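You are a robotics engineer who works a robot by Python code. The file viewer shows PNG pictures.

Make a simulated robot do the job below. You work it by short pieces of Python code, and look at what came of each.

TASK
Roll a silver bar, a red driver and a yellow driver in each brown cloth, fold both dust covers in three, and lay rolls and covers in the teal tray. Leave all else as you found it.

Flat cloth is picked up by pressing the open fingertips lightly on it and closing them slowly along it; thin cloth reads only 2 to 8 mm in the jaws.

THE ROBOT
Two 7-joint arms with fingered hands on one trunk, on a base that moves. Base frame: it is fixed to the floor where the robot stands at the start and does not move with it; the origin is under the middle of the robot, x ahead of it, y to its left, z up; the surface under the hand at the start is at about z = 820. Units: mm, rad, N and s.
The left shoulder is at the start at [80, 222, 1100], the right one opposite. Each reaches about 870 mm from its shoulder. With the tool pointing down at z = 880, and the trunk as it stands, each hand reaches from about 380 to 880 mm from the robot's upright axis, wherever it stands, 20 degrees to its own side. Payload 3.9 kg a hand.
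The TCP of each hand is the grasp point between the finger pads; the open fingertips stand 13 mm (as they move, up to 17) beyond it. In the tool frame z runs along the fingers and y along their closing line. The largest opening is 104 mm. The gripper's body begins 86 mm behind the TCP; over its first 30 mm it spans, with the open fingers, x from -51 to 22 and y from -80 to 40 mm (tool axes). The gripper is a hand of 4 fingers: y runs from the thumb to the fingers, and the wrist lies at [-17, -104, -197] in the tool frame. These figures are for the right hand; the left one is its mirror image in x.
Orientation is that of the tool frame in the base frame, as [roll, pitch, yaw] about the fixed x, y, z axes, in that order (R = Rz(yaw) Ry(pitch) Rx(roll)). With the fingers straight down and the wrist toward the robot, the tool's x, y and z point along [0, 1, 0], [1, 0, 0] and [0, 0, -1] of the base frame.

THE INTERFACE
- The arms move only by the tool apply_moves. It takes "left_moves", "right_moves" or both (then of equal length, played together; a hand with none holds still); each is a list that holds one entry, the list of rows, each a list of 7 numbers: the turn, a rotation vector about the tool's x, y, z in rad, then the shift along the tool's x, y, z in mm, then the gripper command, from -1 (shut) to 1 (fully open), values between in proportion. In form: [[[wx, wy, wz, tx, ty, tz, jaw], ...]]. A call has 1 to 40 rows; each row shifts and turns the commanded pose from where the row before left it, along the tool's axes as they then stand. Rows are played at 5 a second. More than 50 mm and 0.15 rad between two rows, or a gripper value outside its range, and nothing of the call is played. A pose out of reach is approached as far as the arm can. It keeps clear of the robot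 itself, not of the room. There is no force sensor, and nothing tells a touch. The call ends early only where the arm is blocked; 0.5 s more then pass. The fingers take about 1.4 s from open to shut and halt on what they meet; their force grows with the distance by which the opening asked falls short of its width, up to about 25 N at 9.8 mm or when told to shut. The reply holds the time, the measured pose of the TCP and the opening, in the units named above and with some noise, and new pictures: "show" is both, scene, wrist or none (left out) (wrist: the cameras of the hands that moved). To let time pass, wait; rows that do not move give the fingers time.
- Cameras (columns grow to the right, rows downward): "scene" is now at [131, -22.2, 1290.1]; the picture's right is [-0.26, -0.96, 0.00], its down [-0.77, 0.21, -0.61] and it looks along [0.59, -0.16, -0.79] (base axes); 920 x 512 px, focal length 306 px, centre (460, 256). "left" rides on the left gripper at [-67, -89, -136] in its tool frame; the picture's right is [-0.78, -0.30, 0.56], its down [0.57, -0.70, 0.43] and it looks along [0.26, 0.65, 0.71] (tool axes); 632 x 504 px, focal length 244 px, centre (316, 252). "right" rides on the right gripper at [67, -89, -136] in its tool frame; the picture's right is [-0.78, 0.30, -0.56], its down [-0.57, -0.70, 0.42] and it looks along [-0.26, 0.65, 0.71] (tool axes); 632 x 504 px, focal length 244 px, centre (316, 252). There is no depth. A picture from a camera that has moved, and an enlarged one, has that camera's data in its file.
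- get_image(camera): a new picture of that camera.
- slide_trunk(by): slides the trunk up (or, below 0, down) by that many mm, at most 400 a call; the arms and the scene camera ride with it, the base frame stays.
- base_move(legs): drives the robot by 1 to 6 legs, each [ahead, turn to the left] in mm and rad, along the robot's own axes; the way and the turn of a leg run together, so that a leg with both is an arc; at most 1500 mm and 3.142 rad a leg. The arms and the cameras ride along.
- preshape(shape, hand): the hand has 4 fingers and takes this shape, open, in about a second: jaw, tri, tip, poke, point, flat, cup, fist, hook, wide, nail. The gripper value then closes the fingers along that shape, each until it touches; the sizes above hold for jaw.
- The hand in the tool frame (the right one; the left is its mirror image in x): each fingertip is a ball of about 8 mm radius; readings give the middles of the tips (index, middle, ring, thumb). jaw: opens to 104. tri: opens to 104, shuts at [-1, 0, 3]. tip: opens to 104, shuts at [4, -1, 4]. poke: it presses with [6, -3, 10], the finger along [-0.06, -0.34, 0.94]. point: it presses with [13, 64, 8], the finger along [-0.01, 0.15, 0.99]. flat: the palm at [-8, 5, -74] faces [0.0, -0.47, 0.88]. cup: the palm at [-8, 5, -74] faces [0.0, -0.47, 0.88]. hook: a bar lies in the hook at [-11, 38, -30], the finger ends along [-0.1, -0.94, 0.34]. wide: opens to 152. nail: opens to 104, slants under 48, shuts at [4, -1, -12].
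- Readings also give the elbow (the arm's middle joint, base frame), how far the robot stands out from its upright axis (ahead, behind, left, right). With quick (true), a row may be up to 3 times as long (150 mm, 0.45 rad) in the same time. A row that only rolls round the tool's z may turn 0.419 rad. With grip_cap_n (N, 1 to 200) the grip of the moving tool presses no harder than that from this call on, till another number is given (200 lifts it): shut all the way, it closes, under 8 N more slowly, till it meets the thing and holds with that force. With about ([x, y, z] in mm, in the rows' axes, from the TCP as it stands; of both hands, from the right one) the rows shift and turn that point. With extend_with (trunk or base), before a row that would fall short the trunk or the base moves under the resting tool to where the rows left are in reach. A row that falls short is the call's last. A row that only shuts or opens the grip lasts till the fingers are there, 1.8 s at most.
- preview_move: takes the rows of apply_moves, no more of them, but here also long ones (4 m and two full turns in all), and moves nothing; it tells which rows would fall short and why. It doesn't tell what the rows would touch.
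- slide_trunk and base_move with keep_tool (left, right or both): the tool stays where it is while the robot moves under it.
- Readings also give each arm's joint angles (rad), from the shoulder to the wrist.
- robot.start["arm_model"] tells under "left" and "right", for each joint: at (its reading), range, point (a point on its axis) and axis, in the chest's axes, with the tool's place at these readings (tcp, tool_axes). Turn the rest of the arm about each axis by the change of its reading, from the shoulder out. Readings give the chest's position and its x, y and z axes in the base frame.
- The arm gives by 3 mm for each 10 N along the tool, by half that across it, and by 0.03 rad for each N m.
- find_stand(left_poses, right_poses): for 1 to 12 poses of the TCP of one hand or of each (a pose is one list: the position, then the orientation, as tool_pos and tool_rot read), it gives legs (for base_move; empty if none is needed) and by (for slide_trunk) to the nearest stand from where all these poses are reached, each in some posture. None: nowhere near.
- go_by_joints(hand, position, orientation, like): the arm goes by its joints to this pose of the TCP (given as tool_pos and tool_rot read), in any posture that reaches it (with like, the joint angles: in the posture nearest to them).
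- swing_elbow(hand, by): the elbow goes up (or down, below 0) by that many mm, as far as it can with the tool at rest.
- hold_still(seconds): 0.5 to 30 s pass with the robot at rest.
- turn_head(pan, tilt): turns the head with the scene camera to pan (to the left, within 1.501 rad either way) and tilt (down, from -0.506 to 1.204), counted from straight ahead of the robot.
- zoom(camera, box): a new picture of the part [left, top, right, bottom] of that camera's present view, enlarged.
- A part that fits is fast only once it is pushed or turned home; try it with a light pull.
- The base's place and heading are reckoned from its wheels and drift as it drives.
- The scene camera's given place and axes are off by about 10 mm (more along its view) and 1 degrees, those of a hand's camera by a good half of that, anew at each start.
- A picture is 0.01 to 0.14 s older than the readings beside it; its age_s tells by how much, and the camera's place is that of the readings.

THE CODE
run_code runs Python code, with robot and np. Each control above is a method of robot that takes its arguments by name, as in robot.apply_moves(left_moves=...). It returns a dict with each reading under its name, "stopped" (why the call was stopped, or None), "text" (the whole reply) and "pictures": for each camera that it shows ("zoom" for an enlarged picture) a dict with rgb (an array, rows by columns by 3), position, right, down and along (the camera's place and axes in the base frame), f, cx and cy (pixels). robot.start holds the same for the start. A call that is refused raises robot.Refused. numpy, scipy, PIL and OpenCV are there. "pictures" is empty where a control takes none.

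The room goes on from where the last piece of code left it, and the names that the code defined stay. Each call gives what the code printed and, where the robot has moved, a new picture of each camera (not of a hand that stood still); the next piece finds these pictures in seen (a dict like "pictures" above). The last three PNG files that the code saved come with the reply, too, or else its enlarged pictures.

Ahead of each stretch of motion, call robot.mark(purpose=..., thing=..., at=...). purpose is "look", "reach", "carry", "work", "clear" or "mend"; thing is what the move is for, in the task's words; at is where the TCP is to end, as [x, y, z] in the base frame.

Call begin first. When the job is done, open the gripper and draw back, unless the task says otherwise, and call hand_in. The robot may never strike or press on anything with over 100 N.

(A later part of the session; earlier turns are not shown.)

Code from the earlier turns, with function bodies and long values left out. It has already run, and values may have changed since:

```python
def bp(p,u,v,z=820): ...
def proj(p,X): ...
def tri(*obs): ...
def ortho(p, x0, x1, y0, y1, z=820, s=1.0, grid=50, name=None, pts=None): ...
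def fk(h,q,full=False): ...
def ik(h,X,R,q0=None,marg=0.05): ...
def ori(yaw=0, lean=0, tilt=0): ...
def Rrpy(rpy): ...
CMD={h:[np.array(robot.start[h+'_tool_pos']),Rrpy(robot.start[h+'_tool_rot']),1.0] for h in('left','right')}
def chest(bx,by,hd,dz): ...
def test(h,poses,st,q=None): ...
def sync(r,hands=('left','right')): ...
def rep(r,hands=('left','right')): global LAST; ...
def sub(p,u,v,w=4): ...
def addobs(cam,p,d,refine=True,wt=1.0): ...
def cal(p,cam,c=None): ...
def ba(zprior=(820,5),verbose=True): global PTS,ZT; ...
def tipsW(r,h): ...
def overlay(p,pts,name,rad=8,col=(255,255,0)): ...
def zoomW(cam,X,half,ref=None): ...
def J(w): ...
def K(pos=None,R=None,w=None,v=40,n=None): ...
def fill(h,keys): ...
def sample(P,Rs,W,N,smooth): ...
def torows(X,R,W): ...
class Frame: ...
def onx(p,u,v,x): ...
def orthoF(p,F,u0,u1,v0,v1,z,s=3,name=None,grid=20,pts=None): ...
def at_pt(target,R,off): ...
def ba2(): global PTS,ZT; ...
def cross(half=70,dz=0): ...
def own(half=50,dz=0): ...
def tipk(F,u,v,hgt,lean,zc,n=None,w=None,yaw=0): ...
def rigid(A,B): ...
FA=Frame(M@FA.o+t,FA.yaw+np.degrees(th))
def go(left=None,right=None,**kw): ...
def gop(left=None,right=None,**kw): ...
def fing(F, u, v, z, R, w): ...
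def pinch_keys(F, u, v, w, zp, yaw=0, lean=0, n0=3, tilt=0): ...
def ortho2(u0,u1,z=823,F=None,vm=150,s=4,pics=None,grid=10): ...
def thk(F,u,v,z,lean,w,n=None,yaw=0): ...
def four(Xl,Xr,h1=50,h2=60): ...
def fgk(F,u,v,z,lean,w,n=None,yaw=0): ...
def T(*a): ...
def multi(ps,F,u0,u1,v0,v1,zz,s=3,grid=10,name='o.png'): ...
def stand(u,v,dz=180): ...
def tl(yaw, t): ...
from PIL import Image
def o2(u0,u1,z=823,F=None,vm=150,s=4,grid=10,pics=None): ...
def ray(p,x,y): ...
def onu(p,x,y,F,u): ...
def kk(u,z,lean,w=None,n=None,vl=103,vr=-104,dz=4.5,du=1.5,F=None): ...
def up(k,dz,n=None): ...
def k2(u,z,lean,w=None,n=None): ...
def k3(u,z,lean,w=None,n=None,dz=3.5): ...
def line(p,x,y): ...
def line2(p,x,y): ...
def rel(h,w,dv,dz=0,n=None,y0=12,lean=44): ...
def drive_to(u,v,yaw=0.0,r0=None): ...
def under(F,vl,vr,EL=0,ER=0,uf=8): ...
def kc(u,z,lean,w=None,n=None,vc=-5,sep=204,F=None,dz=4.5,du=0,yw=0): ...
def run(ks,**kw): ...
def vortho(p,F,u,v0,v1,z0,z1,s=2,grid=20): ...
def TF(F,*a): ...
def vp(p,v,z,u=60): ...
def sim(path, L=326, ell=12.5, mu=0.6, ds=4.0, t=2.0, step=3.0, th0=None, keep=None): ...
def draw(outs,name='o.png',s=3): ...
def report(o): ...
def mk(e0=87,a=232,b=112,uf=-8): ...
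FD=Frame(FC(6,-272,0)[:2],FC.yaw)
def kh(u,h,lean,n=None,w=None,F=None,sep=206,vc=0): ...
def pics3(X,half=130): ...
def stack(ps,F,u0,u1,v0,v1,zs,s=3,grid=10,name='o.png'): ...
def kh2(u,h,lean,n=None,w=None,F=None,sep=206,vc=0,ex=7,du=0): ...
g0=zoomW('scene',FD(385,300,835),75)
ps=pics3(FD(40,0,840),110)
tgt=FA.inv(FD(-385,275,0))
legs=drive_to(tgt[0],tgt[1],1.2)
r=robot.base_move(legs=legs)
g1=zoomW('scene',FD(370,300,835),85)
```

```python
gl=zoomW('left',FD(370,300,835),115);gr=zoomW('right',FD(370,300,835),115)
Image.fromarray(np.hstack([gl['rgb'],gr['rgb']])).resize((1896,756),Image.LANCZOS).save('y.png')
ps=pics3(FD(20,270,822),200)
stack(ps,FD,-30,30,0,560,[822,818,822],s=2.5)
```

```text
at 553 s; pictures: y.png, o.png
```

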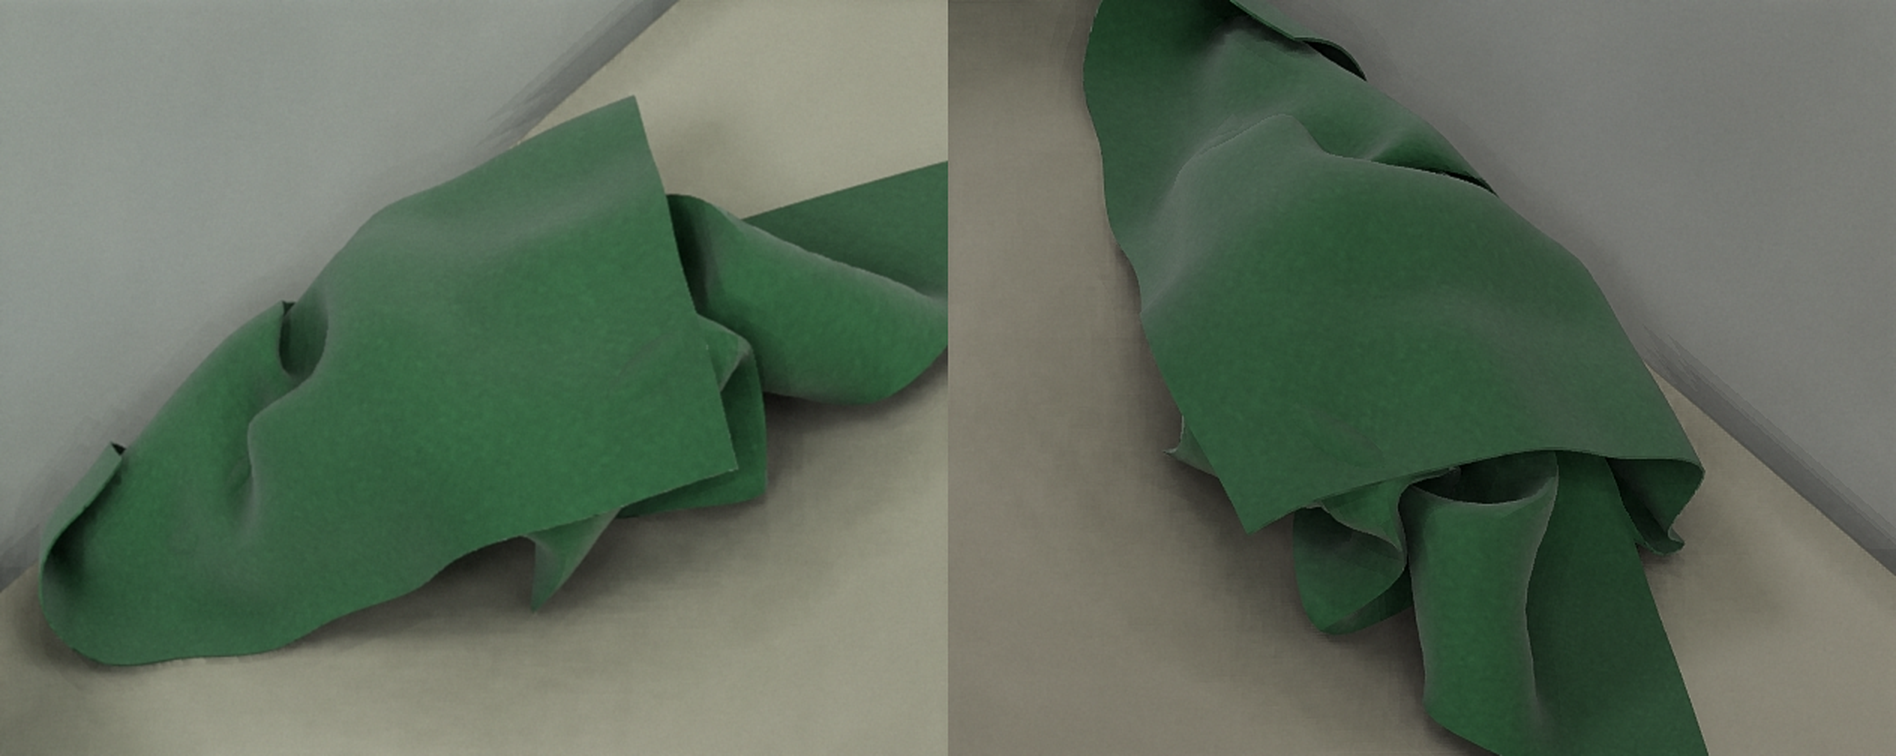

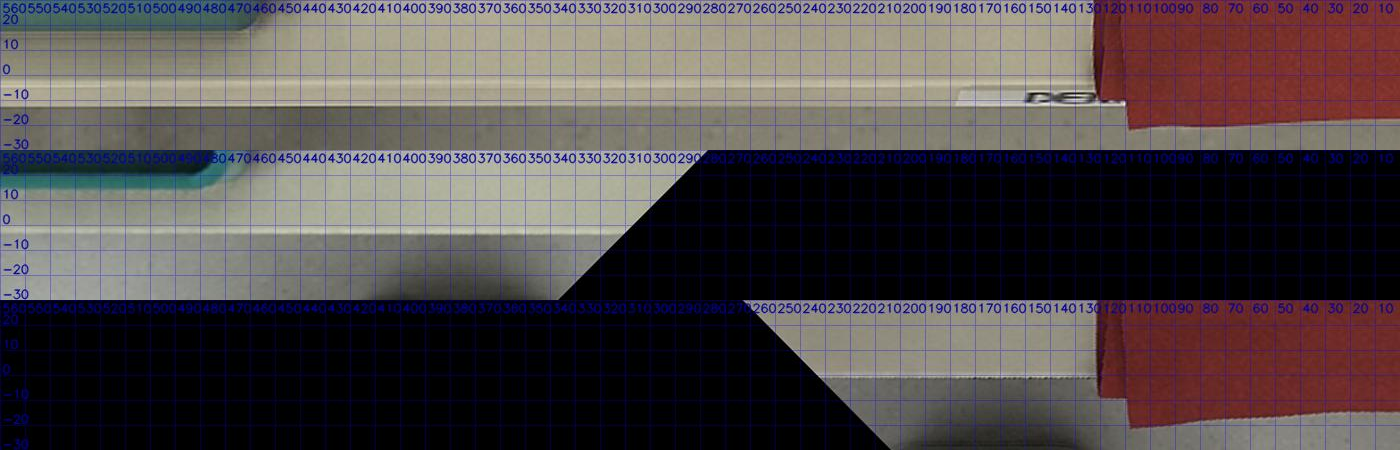

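```python
FG=Frame(FD(-1,290,0)[:2],FD.yaw)
q=lambda x,y:(x/1.5,y/1.5);qr_=lambda x,y:((x-948)/1.5,y/1.5)
def TT(nm,*a):
    X,e=tri(*a);print(nm,FG.inv(X).round(1),e);return FG.inv(X)
C1=TT('C1',(g1,503,461),(gl,*q(738,469)),(gr,*qr_(1249,533)))
C3=TT('tip',(g1,392,436),(gl,*q(536,613)),(gr,*qr_(1165,452)))
Fd=TT('fold',(g1,648,191),(gl,*q(634,96)),(gr,*qr_(1703,465)))
C4=TT('C4',(g1,254,127),(gl,*q(116,470)),(gr,*qr_(1290,38)))
print('C2',FG.inv(bp(g1,783,373,823)))
e=[FG.inv(bp(g1,x,y,z)) for x,y,z in((400,408,C1[2]-2),(330,372,835),(245,320,826),(165,248,824),(138,195,830),(160,145,842))]
pts=[C1]+e+[C4];print(np.round(pts),sum(np.linalg.norm(np.diff(pts,axis=0),axis=1)))
orthoF(g1,FG,270,480,-120,160,830,s=4,name='o.png',grid=10)
```

```text
C1 [284.4  -3.8 844. ] [1.8, 0.7, 1.7]
tip [313.1  34.1 818.4] [2.0, 1.1, 1.5]
fold [388.  -50.8 854.6] [2.1, 1.1, 1.5]
C4 [422.8  84.8 847.4] [3.3, 2.8, 0.9]
C2 [333.98 -95.87 823.  ]
[[284.  -4. 844.]
 [305.  29. 842.]
 [325.  53. 835.]
 [353.  83. 826.]
 [386. 112. 824.]
 [405. 122. 830.]
 [417. 114. 842.]
 [423.  85. 847.]] 228.23380220588882
at 553 s; pictures: o.png
```

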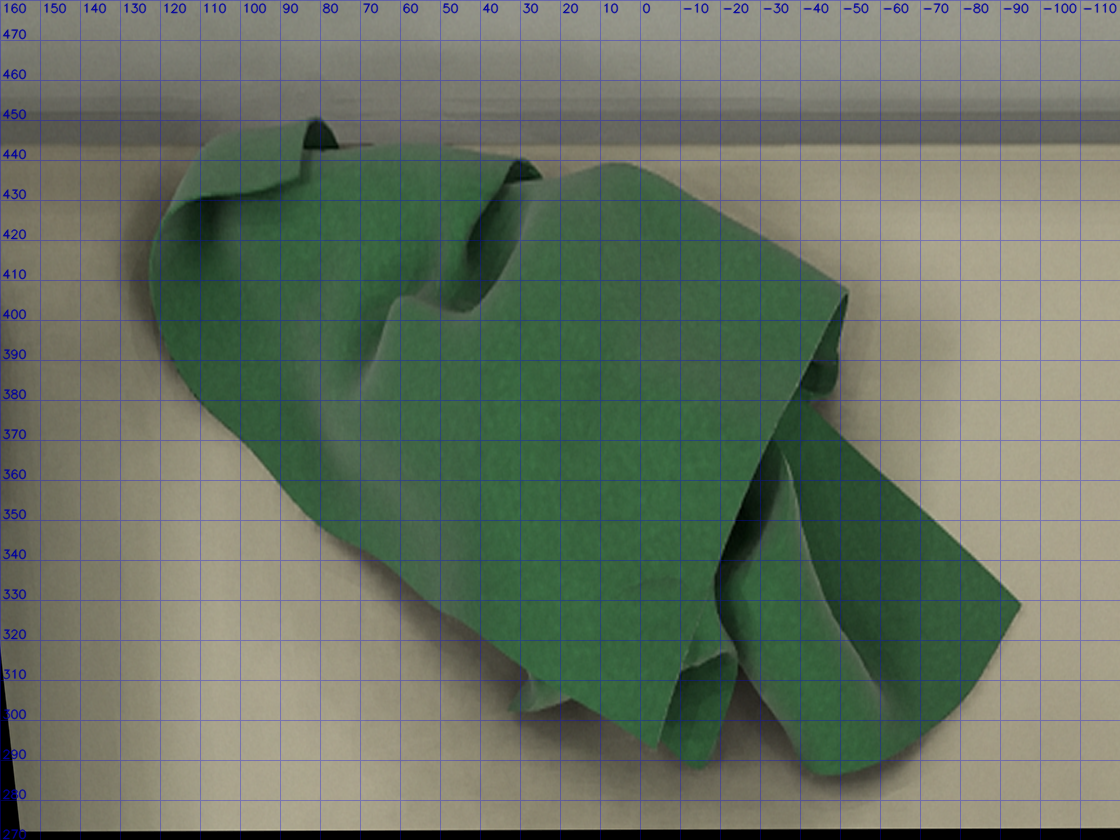

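```python
print([FG.inv(bp(gl,*q(x,y),819)).round() for x,y in((620,517),(700,508),(765,497))])
robot.mark(purpose='reach',thing='green dust cover',at=list(map(float,thk(FG,299,8,842,-30,2,yaw=-30)['pos'])))
r=robot.slide_trunk(by=-130,keep_tool='both');sync(r);rep(r)
L=[K(FG(110,290,990),FG.R(-10,4),44),K(FG(120,330,1000),FG.R(-20,4),44)]
R_=[K(FG(180,-60,945),FG.R(-12,-18),42),thk(FG,266,27,845,-35,40,yaw=-30)]
r=gop(left=L,right=R_)
gl=zoomW('left',FG(300,5,840),75);gr=zoomW('right',FG(300,5,840),65)
Image.fromarray(np.hstack([gl['rgb'],gr['rgb']])).save('y.png')
```

```text
[array([320.,   8., 819.]), array([307.,  -4., 819.]), array([297., -13., 819.])]
t 555.5 stopped None chest [-80.7, 183.3, 1267.9]
  left [426.9 333.6 975.1] d [0. 0. 0.] dR [0. 0. 0.] w 44.2 elb [106.1, 606.9, 1089.0] q [0.143, 0.923, -0.469, 2.332, 0.464, -1.449, 0.888]
    tips [[-9.0, 29.4, 3.4], [11.4, 30.1, 4.0], [31.0, 29.5, 0.3], [0.1, -31.1, 3.0]] z [969.6, 968.9, 972.6, 974.3]
  right [374.  -83.1 980.9] d [0. 0. 0.] dR [0. 0. 0.] w 44.4 elb [-0.1, -268.9, 1084.0] q [0.145, 0.901, -0.463, 2.344, 0.45, -1.484, 0.894]
    tips [[10.3, 29.3, 4.1], [-11.1, 29.5, 4.5], [-31.7, 29.6, 0.4], [-0.1, -30.7, 1.9]] z [974.8, 974.4, 978.4, 981.1]
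t 557.9 stopped None chest [-81.1, 182.8, 1266.4]
  left [ 461.8  472.8 1000.4] d [-0.14 -0.64  0.4 ] dR [0.  0.1 0.3] w 44.2 elb [65.0, 657.1, 1147.1] q [-0.056, 1.15, 0.005, 2.149, 1.091, -1.185, 0.178]
    tips [[-9.0, 29.4, 3.4], [11.4, 30.1, 4.0], [31.0, 29.5, 0.3], [0.1, -31.1, 3.0]] z [994.9, 994.3, 998.0, 999.6]
  right [587.4 141.9 864.5] d [-0.3   0.19  0.41] dR [-0.1  0.1  0.1] w 39.8 elb [183.2, 21.9, 1080.1] q [0.864, -0.129, -1.299, 0.635, -0.405, -1.396, 1.998]
    tips [[8.9, 28.0, 4.1], [-11.2, 27.9, 4.1], [-32.1, 28.9, -0.1], [-0.2, -29.4, 3.3]] z [877.2, 877.2, 881.2, 844.9]
at 558 s; pictures: scene, right, left, y.png
```

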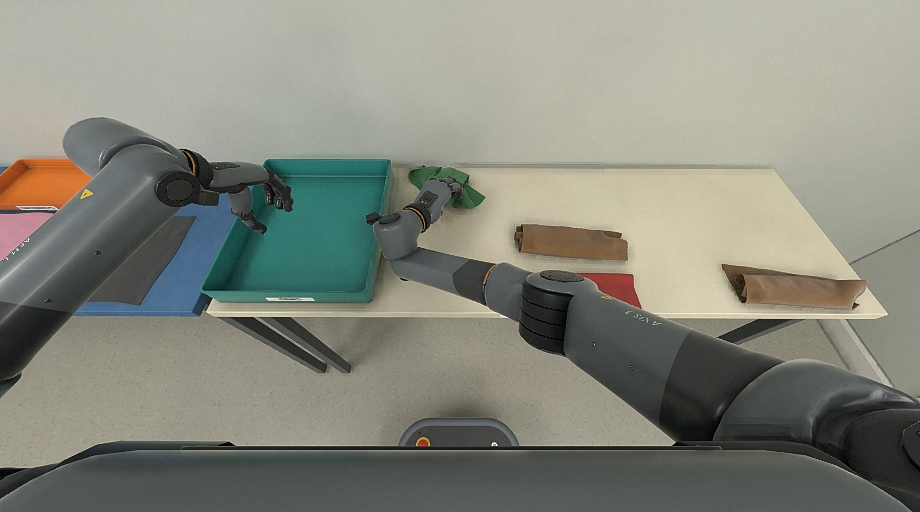

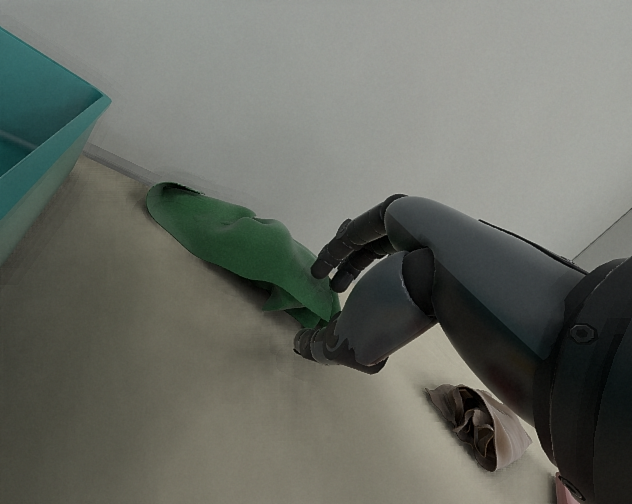

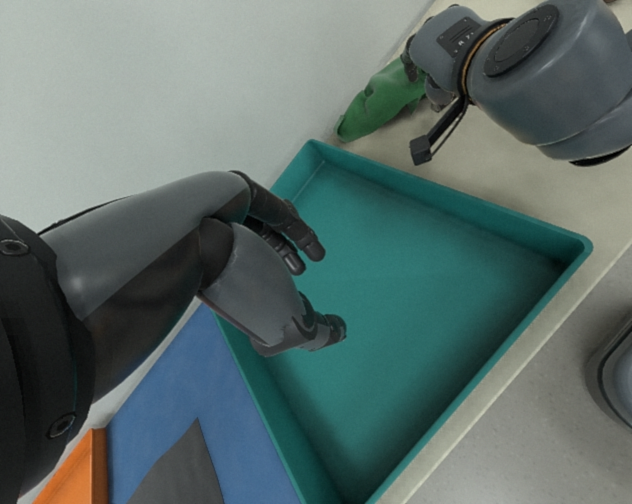

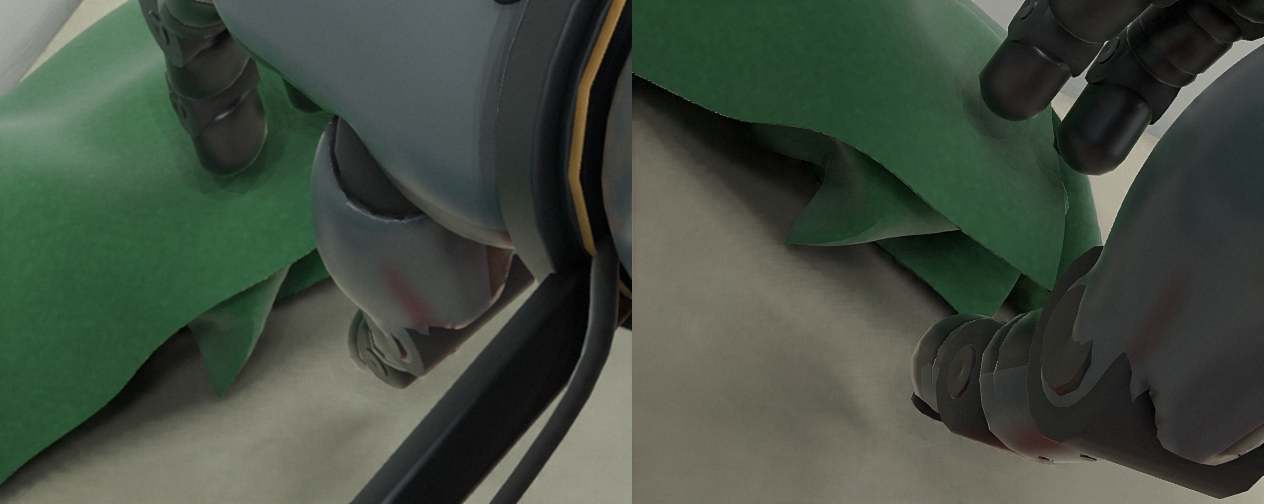

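```python
C1=TT('C1',(g1,503,461),(gr,421,291))
TT('C3 tip',(g1,392,436),(gr,157,243),(gl,222,397))
TT('C3 edge',(g1,440,431),(gr,300,234))
TT('low corner',(g1,540,473),(gr,340,325))
print('top edge pts',[FG.inv(bp(gr,x,y,843)).round() for x,y in((421,291),(380,263),(328,228),(270,180),(210,140))])
```

```text
C1 [280.1  -4.3 850.3] [2.0, 2.0]
C3 tip [308.8  33.  825.5] [2.5, 1.4, 1.2]
C3 edge [295.8  16.2 844.8] [2.0, 2.0]
low corner [295.7 -15.4 823.4] [2.5, 2.5]
top edge pts [array([292., -21., 843.]), array([299., -12., 843.]), array([306.,   1., 843.]), array([317.,  12., 843.]), array([325.,  25., 843.])]
at 558 s; pictures: none, as the robot has not moved
```

```python
R_=[thk(FG,274,11,833,-35,40,yaw=-30,n=2),thk(FG,292,1,833,-35,40,yaw=-30,n=3),thk(FG,293,2,846,-33,32,yaw=-30,n=3),thk(FG,297,5,854,-30,26,yaw=-30,n=3)]
r=gop(right=R_)
gl=zoomW('left',FG(300,5,850),65);gr=zoomW('right',FG(300,5,855),50)
Image.fromarray(np.hstack([gl['rgb'],gr['rgb']])).save('y.png')
```

```text
t 561.1 stopped None chest [-80.6, 183.6, 1266.5]
  right [612.  118.8 867.1] d [-0.22 -0.01 -0.5 ] dR [-0.1 -0.2  0.1] w 24.8 elb [212.0, -3.0, 1107.9] q [1.012, -0.014, -1.51, 0.714, -0.033, -1.358, 2.032]
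    tips [[8.9, 20.7, 4.3], [-11.2, 20.8, 3.7], [-31.0, 21.1, -0.1], [0.1, -21.9, 3.0]] z [873.8, 874.4, 877.8, 853.5]
at 561 s; pictures: scene, right, y.png
```

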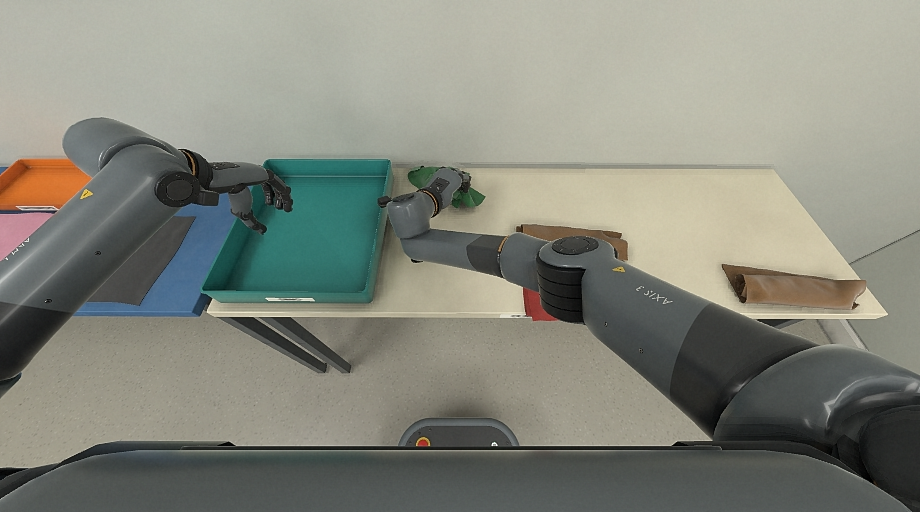

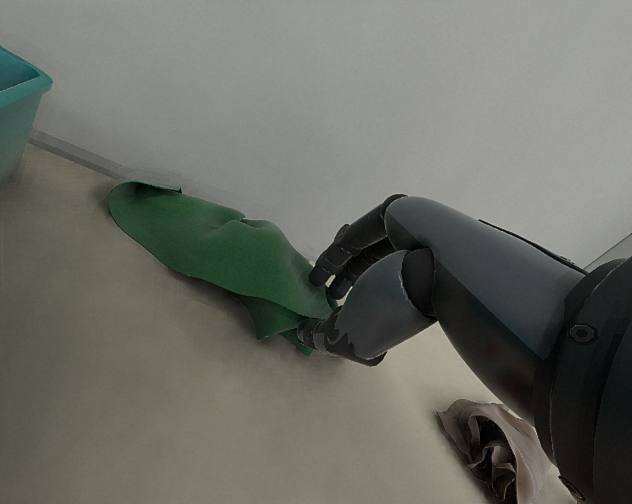

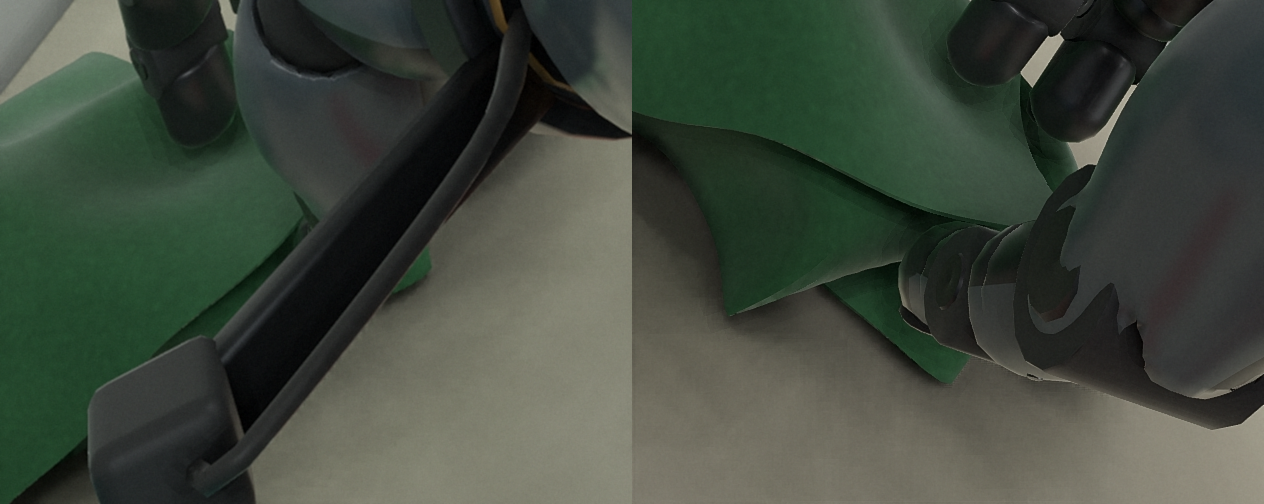

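```python
for nm,X in(('C3',FG(308.8,33,825.5)),('edge',FG(295.8,16.2,844.8)),('low',FG(295.7,-15.4,823.4)),('thumb',FG(297,5,854))): print(nm,np.round(proj(gr,X)))
gr2=zoomW('right',FG(300,8,853),28);Image.fromarray(gr2['rgb']).resize((1264,1008),Image.LANCZOS).save('y.png')
```

```text
C3 [ 53. 310.]
edge [236. 313.]
low [296. 398.]
thumb [322. 274.]
at 561 s; pictures: y.png
```

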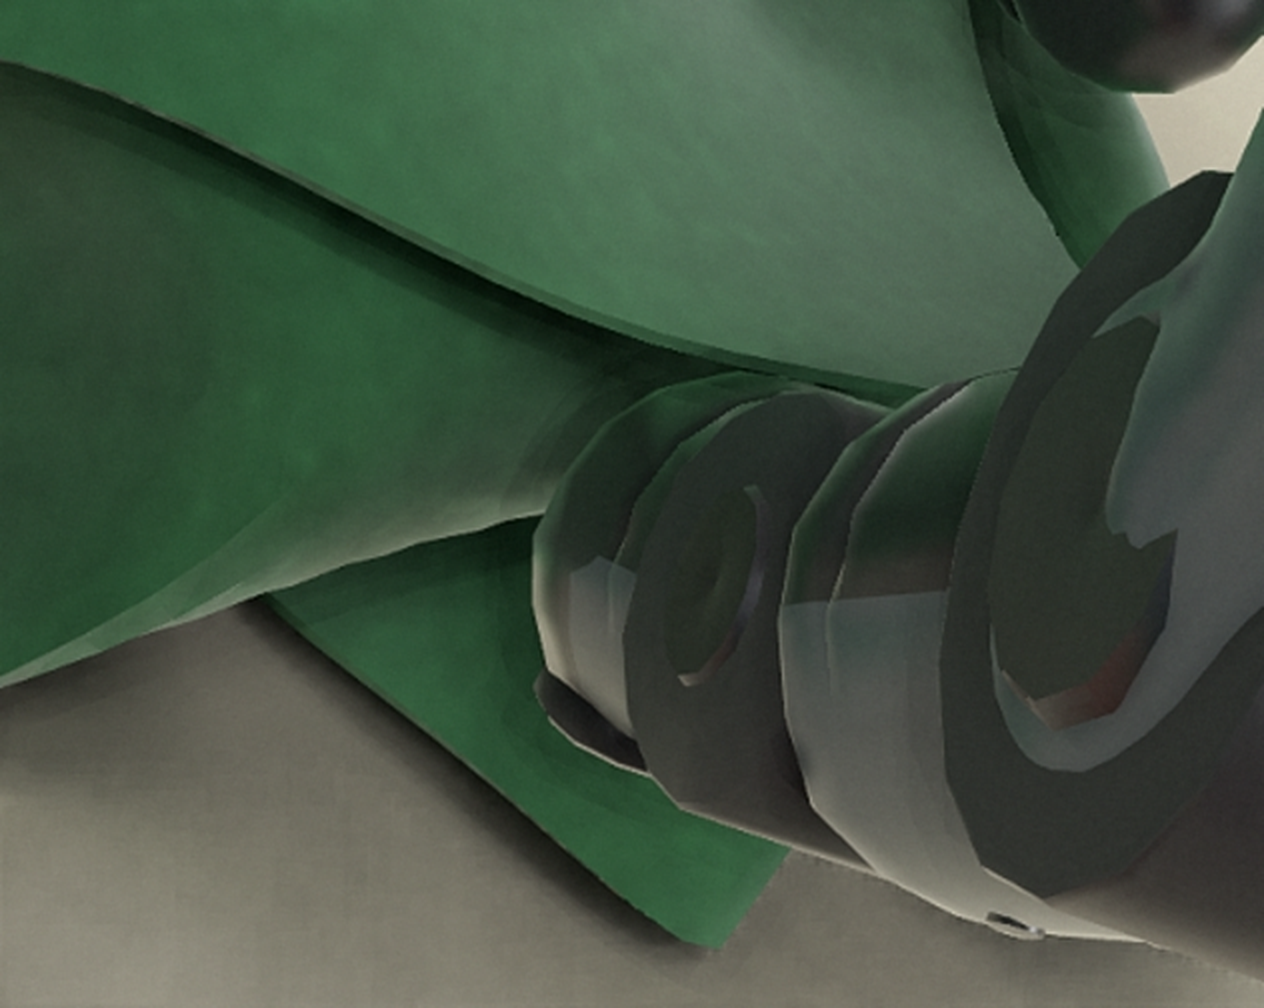

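```python
R_=[thk(FG,300,5,863,-28,18,yaw=-30,n=3),thk(FG,303,4,866,-25,2,yaw=-30,n=3),K(w=0,n=2)]
r=gop(right=R_,grip_cap_n=15)
gl=zoomW('left',FG(300,5,860),65);gr=zoomW('right',CMD['right'][0],45)
Image.fromarray(np.hstack([gl['rgb'],gr['rgb']])).save('y.png')
```

```text
t 563.6 stopped None chest [-80.6, 183.6, 1266.5]
  right [609.5 122.8 873. ] d [-0.76 -0.16  0.05] dR [-0.  -0.   0.2] w 0.0 elb [217.0, -12.9, 1112.1] q [1.018, 0.024, -1.44, 0.799, 0.019, -1.367, 1.96]
    tips [[6.4, 4.3, 4.1], [-11.2, 4.3, 5.0], [-29.5, 1.3, 1.2], [-0.5, -5.5, 4.1]] z [871.1, 870.3, 872.5, 867.0]
at 565 s; pictures: scene, right, y.png
```

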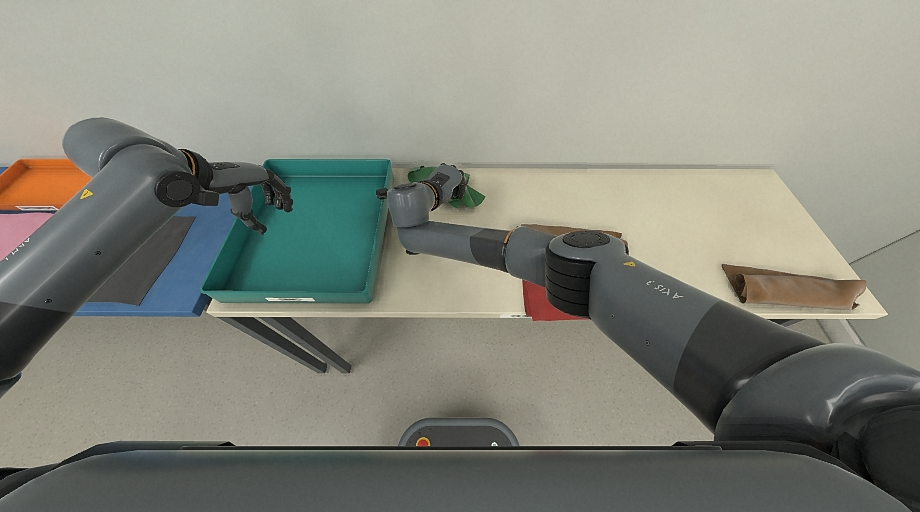

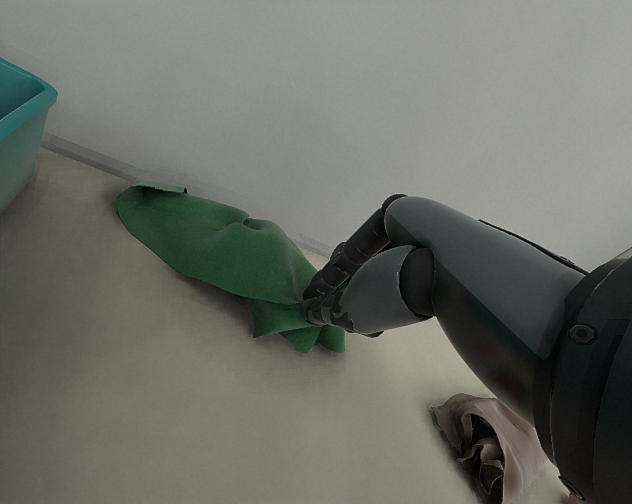

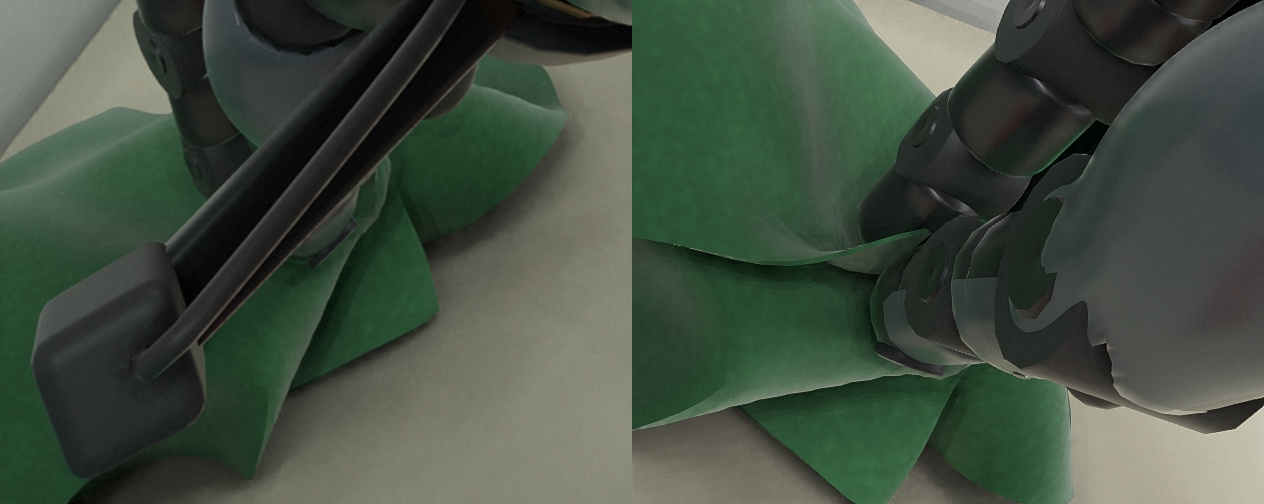

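```python
robot.mark(purpose='work',thing='green dust cover',at=list(map(float,FG(255,-20,950))))
r=gop(right=[K(FG(300,-3,900),FG.R(-26,-25),n=3),K(FG(255,-25,960),FG.R(-14,-24),n=4)])
gl=zoomW('left',FG(290,0,890),130);gr=zoomW('right',FG(265,-15,930),80)
Image.fromarray(np.hstack([gl['rgb'],gr['rgb']])).save('y.png')
```

```text
t 566.9 stopped None chest [-80.3, 183.7, 1266.0]
  right [552.6 104.3 959.9] d [-0.27 -0.38 -0.1 ] dR [ 0.1 -0.2  0.1] w 0.0 elb [207.0, -148.1, 1126.2] q [0.948, 0.49, -1.353, 1.613, -0.04, -1.466, 1.744]
    tips [[6.4, 4.3, 4.1], [-11.2, 4.3, 5.0], [-29.5, 1.3, 1.2], [-0.5, -5.5, 4.1]] z [957.9, 957.1, 959.2, 953.9]
at 569 s; pictures: scene, right, y.png
```

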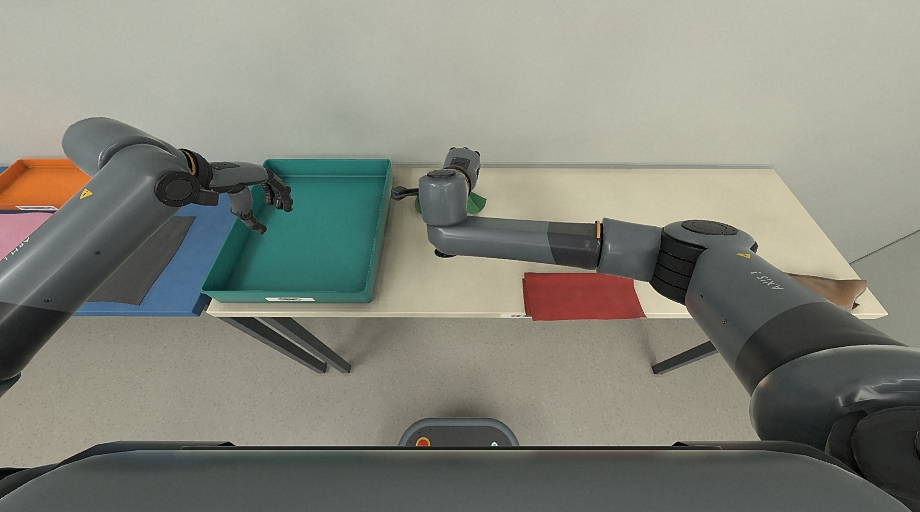

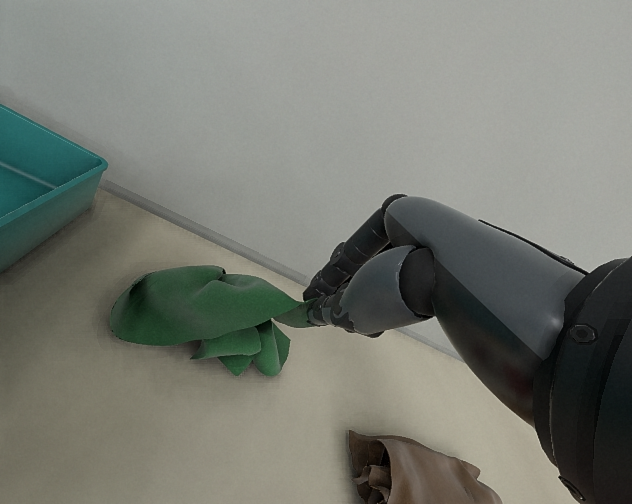

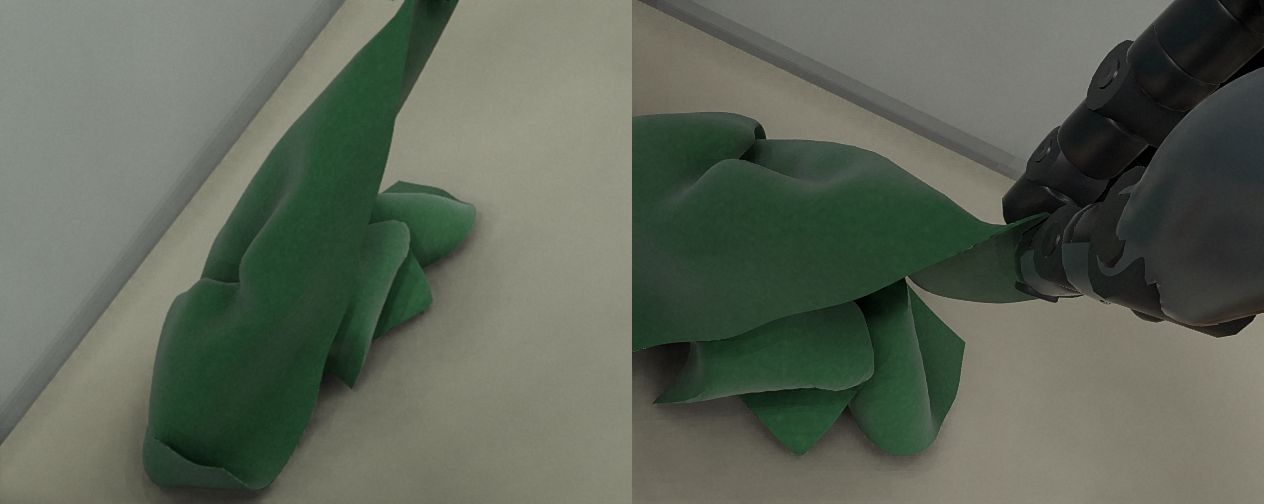

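```python
robot.mark(purpose='work',thing='green dust cover',at=list(map(float,FG(170,-95,1170))))
r=gop(right=[K(FG(235,-50,1060),FG.R(-5,-24),n=5),K(FG(170,-95,1170),FG.R(10,-24),n=6)])
gs=zoomW('scene',FG(190,-60,980),170);gl=zoomW('left',FG(190,-60,980),260);gr=cal(robot.get_image(camera='right')['pictures']['right'],'right')
Image.fromarray(gs['rgb']).save('x.png');Image.fromarray(gl['rgb']).save('y.png')
```

```text
t 573.2 stopped None chest [-80.0, 183.5, 1265.8]
  right [ 460.6   45.1 1169.7] d [ 0.59 -0.41 -0.3 ] dR [ 0.2  0.3 -0.2] w 0.0 elb [135.0, -287.1, 1230.9] q [0.965, 1.134, -0.953, 2.396, 0.429, -1.326, 1.335]
    tips [[7.4, 3.2, 3.9], [-11.2, 4.3, 5.0], [-29.5, 1.3, 1.2], [-2.5, -5.8, 4.5]] z [1167.4, 1166.8, 1169.0, 1163.2]
at 576 s; pictures: scene, right, x.png, y.png
```

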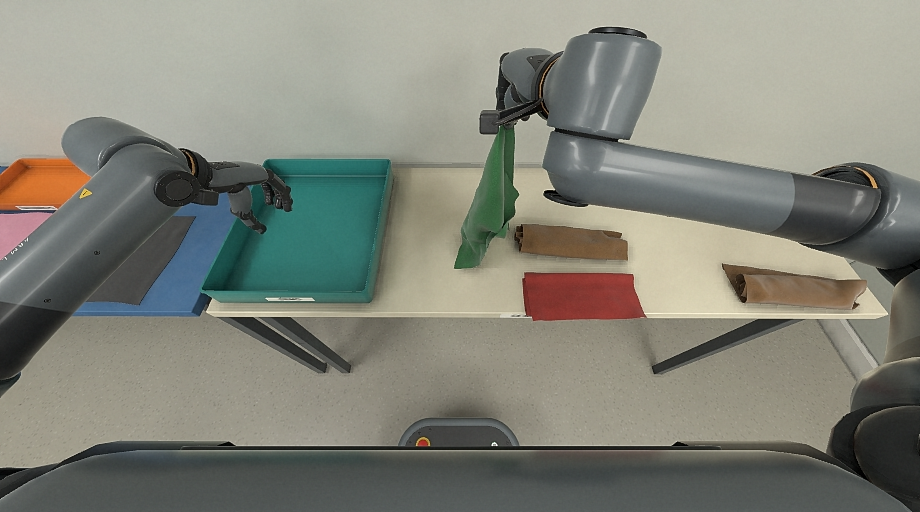

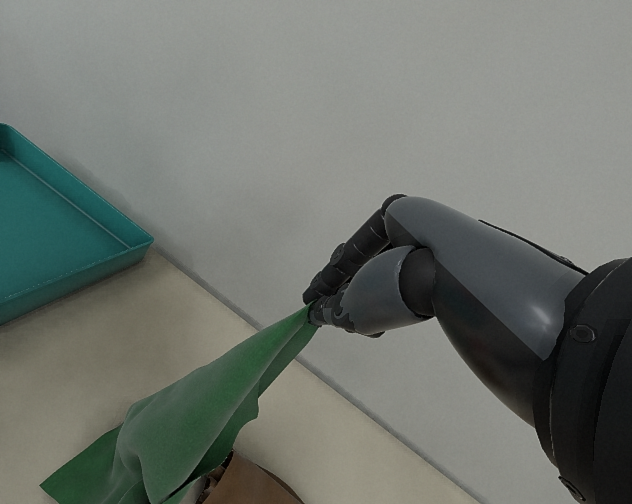

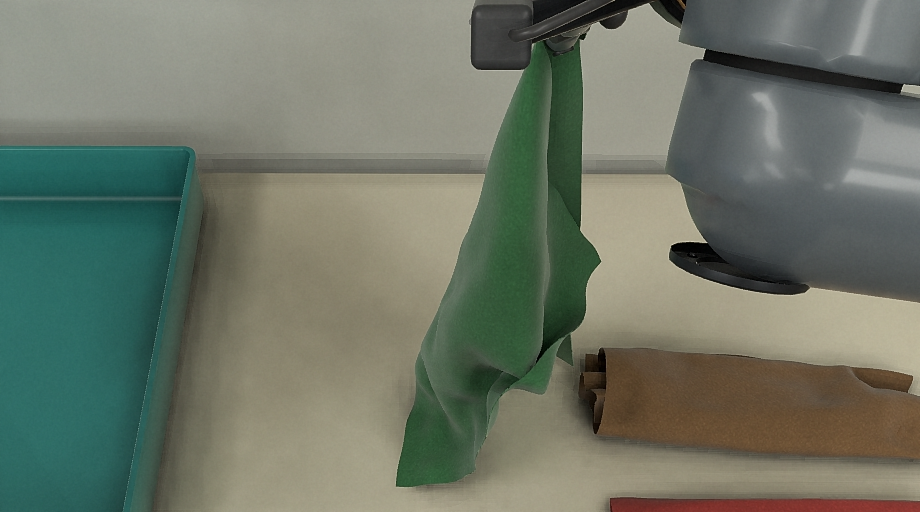

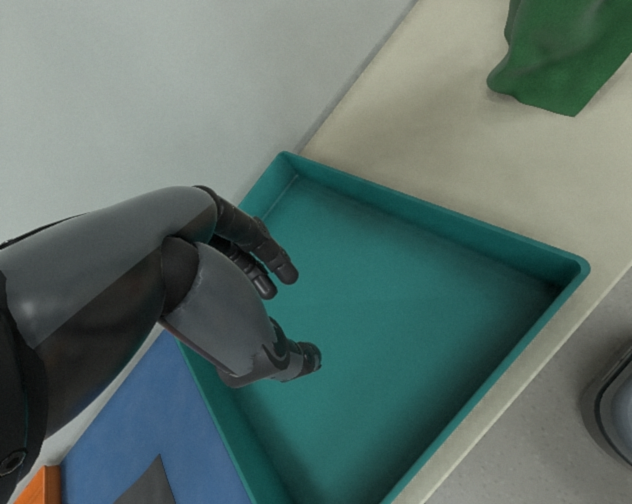

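```python
s1=cal(robot.zoom(camera='scene',box=[400,110,600,221])['pictures']['zoom'],'scene');s2=cal(robot.zoom(camera='scene',box=[400,170,600,281])['pictures']['zoom'],'scene')
Image.fromarray(np.vstack([s1['rgb'],s2['rgb']])).save('x.png')
r1=cal(robot.zoom(camera='right',box=[20,260,326,504])['pictures']['zoom'],'right');Image.fromarray(r1['rgb']).resize((1264,1008),Image.LANCZOS).save('y.png')
```

```text
at 576 s; pictures: x.png, y.png
```

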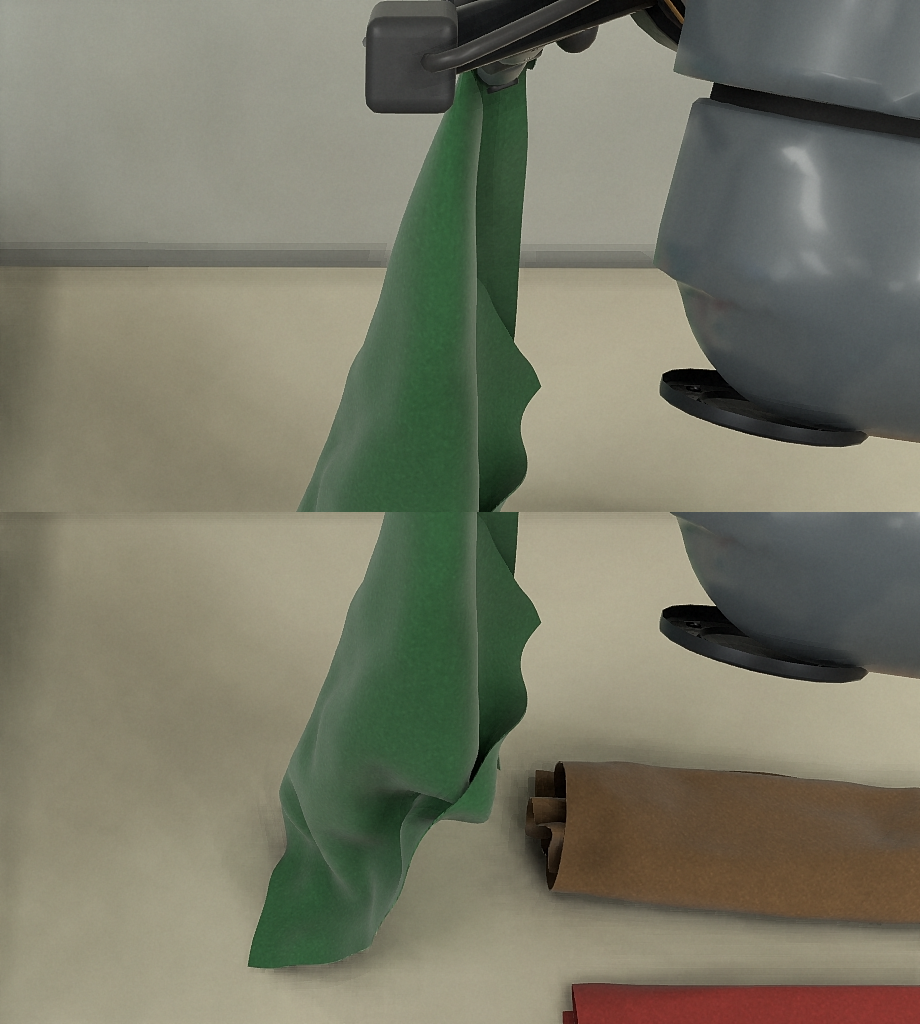

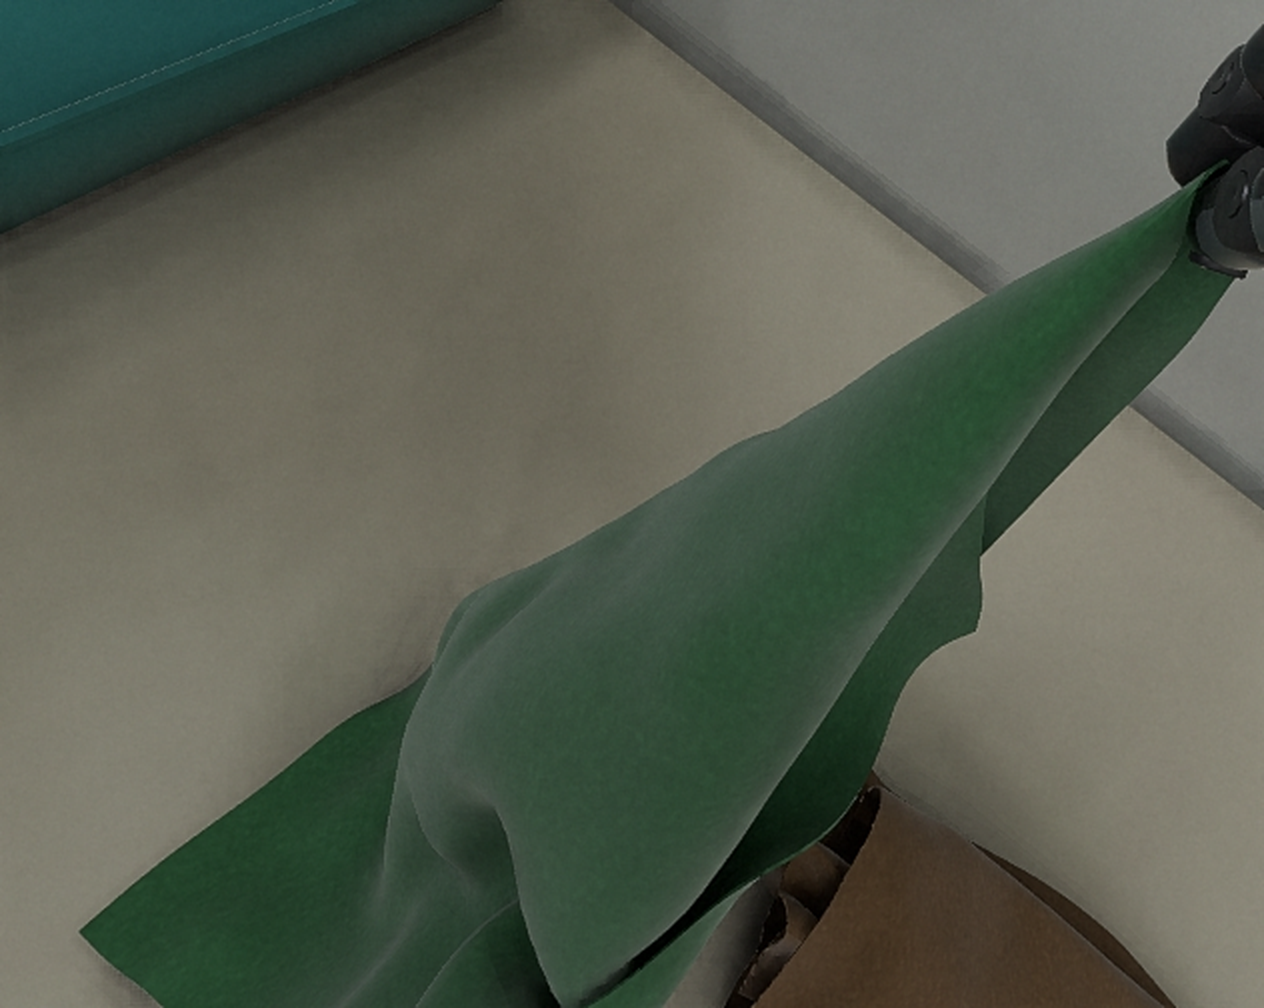

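```python
h=lambda x,y:(x/2,y/2)
C4=TT('C4',(s1,541,386),(r1,*h(977,630)))
TT('bottom corner',(s2,248,966-512),(r1,*h(80,931)))
TT('bulge',(s2,524,712-512),(r1,*h(850,815)))
TT('notch',(s1,520,428),(r1,*h(900,695)))
TT('short edge',(s1,514,342),(r1,*h(982,555)))
TT('front lobe',(s2,455,802-512),(r1,*h(570,1005)))
print(FG.inv(CMD['right'][0]))
```

```text
C4 [ 205.2 -148.9  970.2] [1.3, 1.3]
bottom corner [111.  -12.7 815.7] [0.7, 0.7]
bulge [ 152.2 -137.2  969.3] [2.1, 2.1]
notch [ 180.8 -137.1  968.3] [1.0, 1.0]
short edge [ 205.4 -132.5  997.3] [1.2, 1.2]
front lobe [ 103.  -103.   968.2] [1.3, 1.3]
[ 170.  -95. 1170.]
at 576 s; pictures: none, as the robot has not moved
```

```python
robot.mark(purpose='work',thing='green dust cover',at=list(map(float,FG(170,-95,1300))))
r=robot.slide_trunk(by=130);sync(r);rep(r)
def look_hang():
    global s1,r1
    s1=cal(robot.zoom(camera='scene',box=[330,100,670,289])['pictures']['zoom'],'scene');Image.fromarray(s1['rgb']).resize((1380,768),Image.LANCZOS).save('x.png')
    r1=cal(robot.zoom(camera='right',box=[40,240,372,504])['pictures']['zoom'],'right');Image.fromarray(r1['rgb']).resize((1264,1008),Image.LANCZOS).save('y.png')
look_hang()
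```

```text
t 578.5 stopped None chest [-80.4, 183.4, 1396.0]
  left [ 462.6  473.9 1129.7] d [0. 0. 0.] dR [0. 0. 0.] w 44.2 elb [66.1, 657.0, 1277.8] q [-0.056, 1.154, 0.005, 2.147, 1.093, -1.183, 0.178]
    tips [[-9.0, 29.4, 3.4], [11.4, 30.1, 4.0], [31.0, 29.5, 0.3], [0.1, -31.1, 3.0]] z [1124.2, 1123.5, 1127.2, 1128.9]
  right [ 460.    44.6 1299.7] d [0. 0. 0.] dR [0. 0. 0.] w 0.0 elb [133.9, -286.9, 1361.1] q [0.962, 1.134, -0.951, 2.398, 0.428, -1.326, 1.335]
    tips [[7.4, 3.2, 3.9], [-11.2, 4.3, 5.0], [-29.5, 1.3, 1.2], [-2.5, -5.8, 4.5]] z [1297.4, 1296.8, 1299.0, 1293.2]
at 581 s; pictures: scene, right, left, x.png, y.png
```

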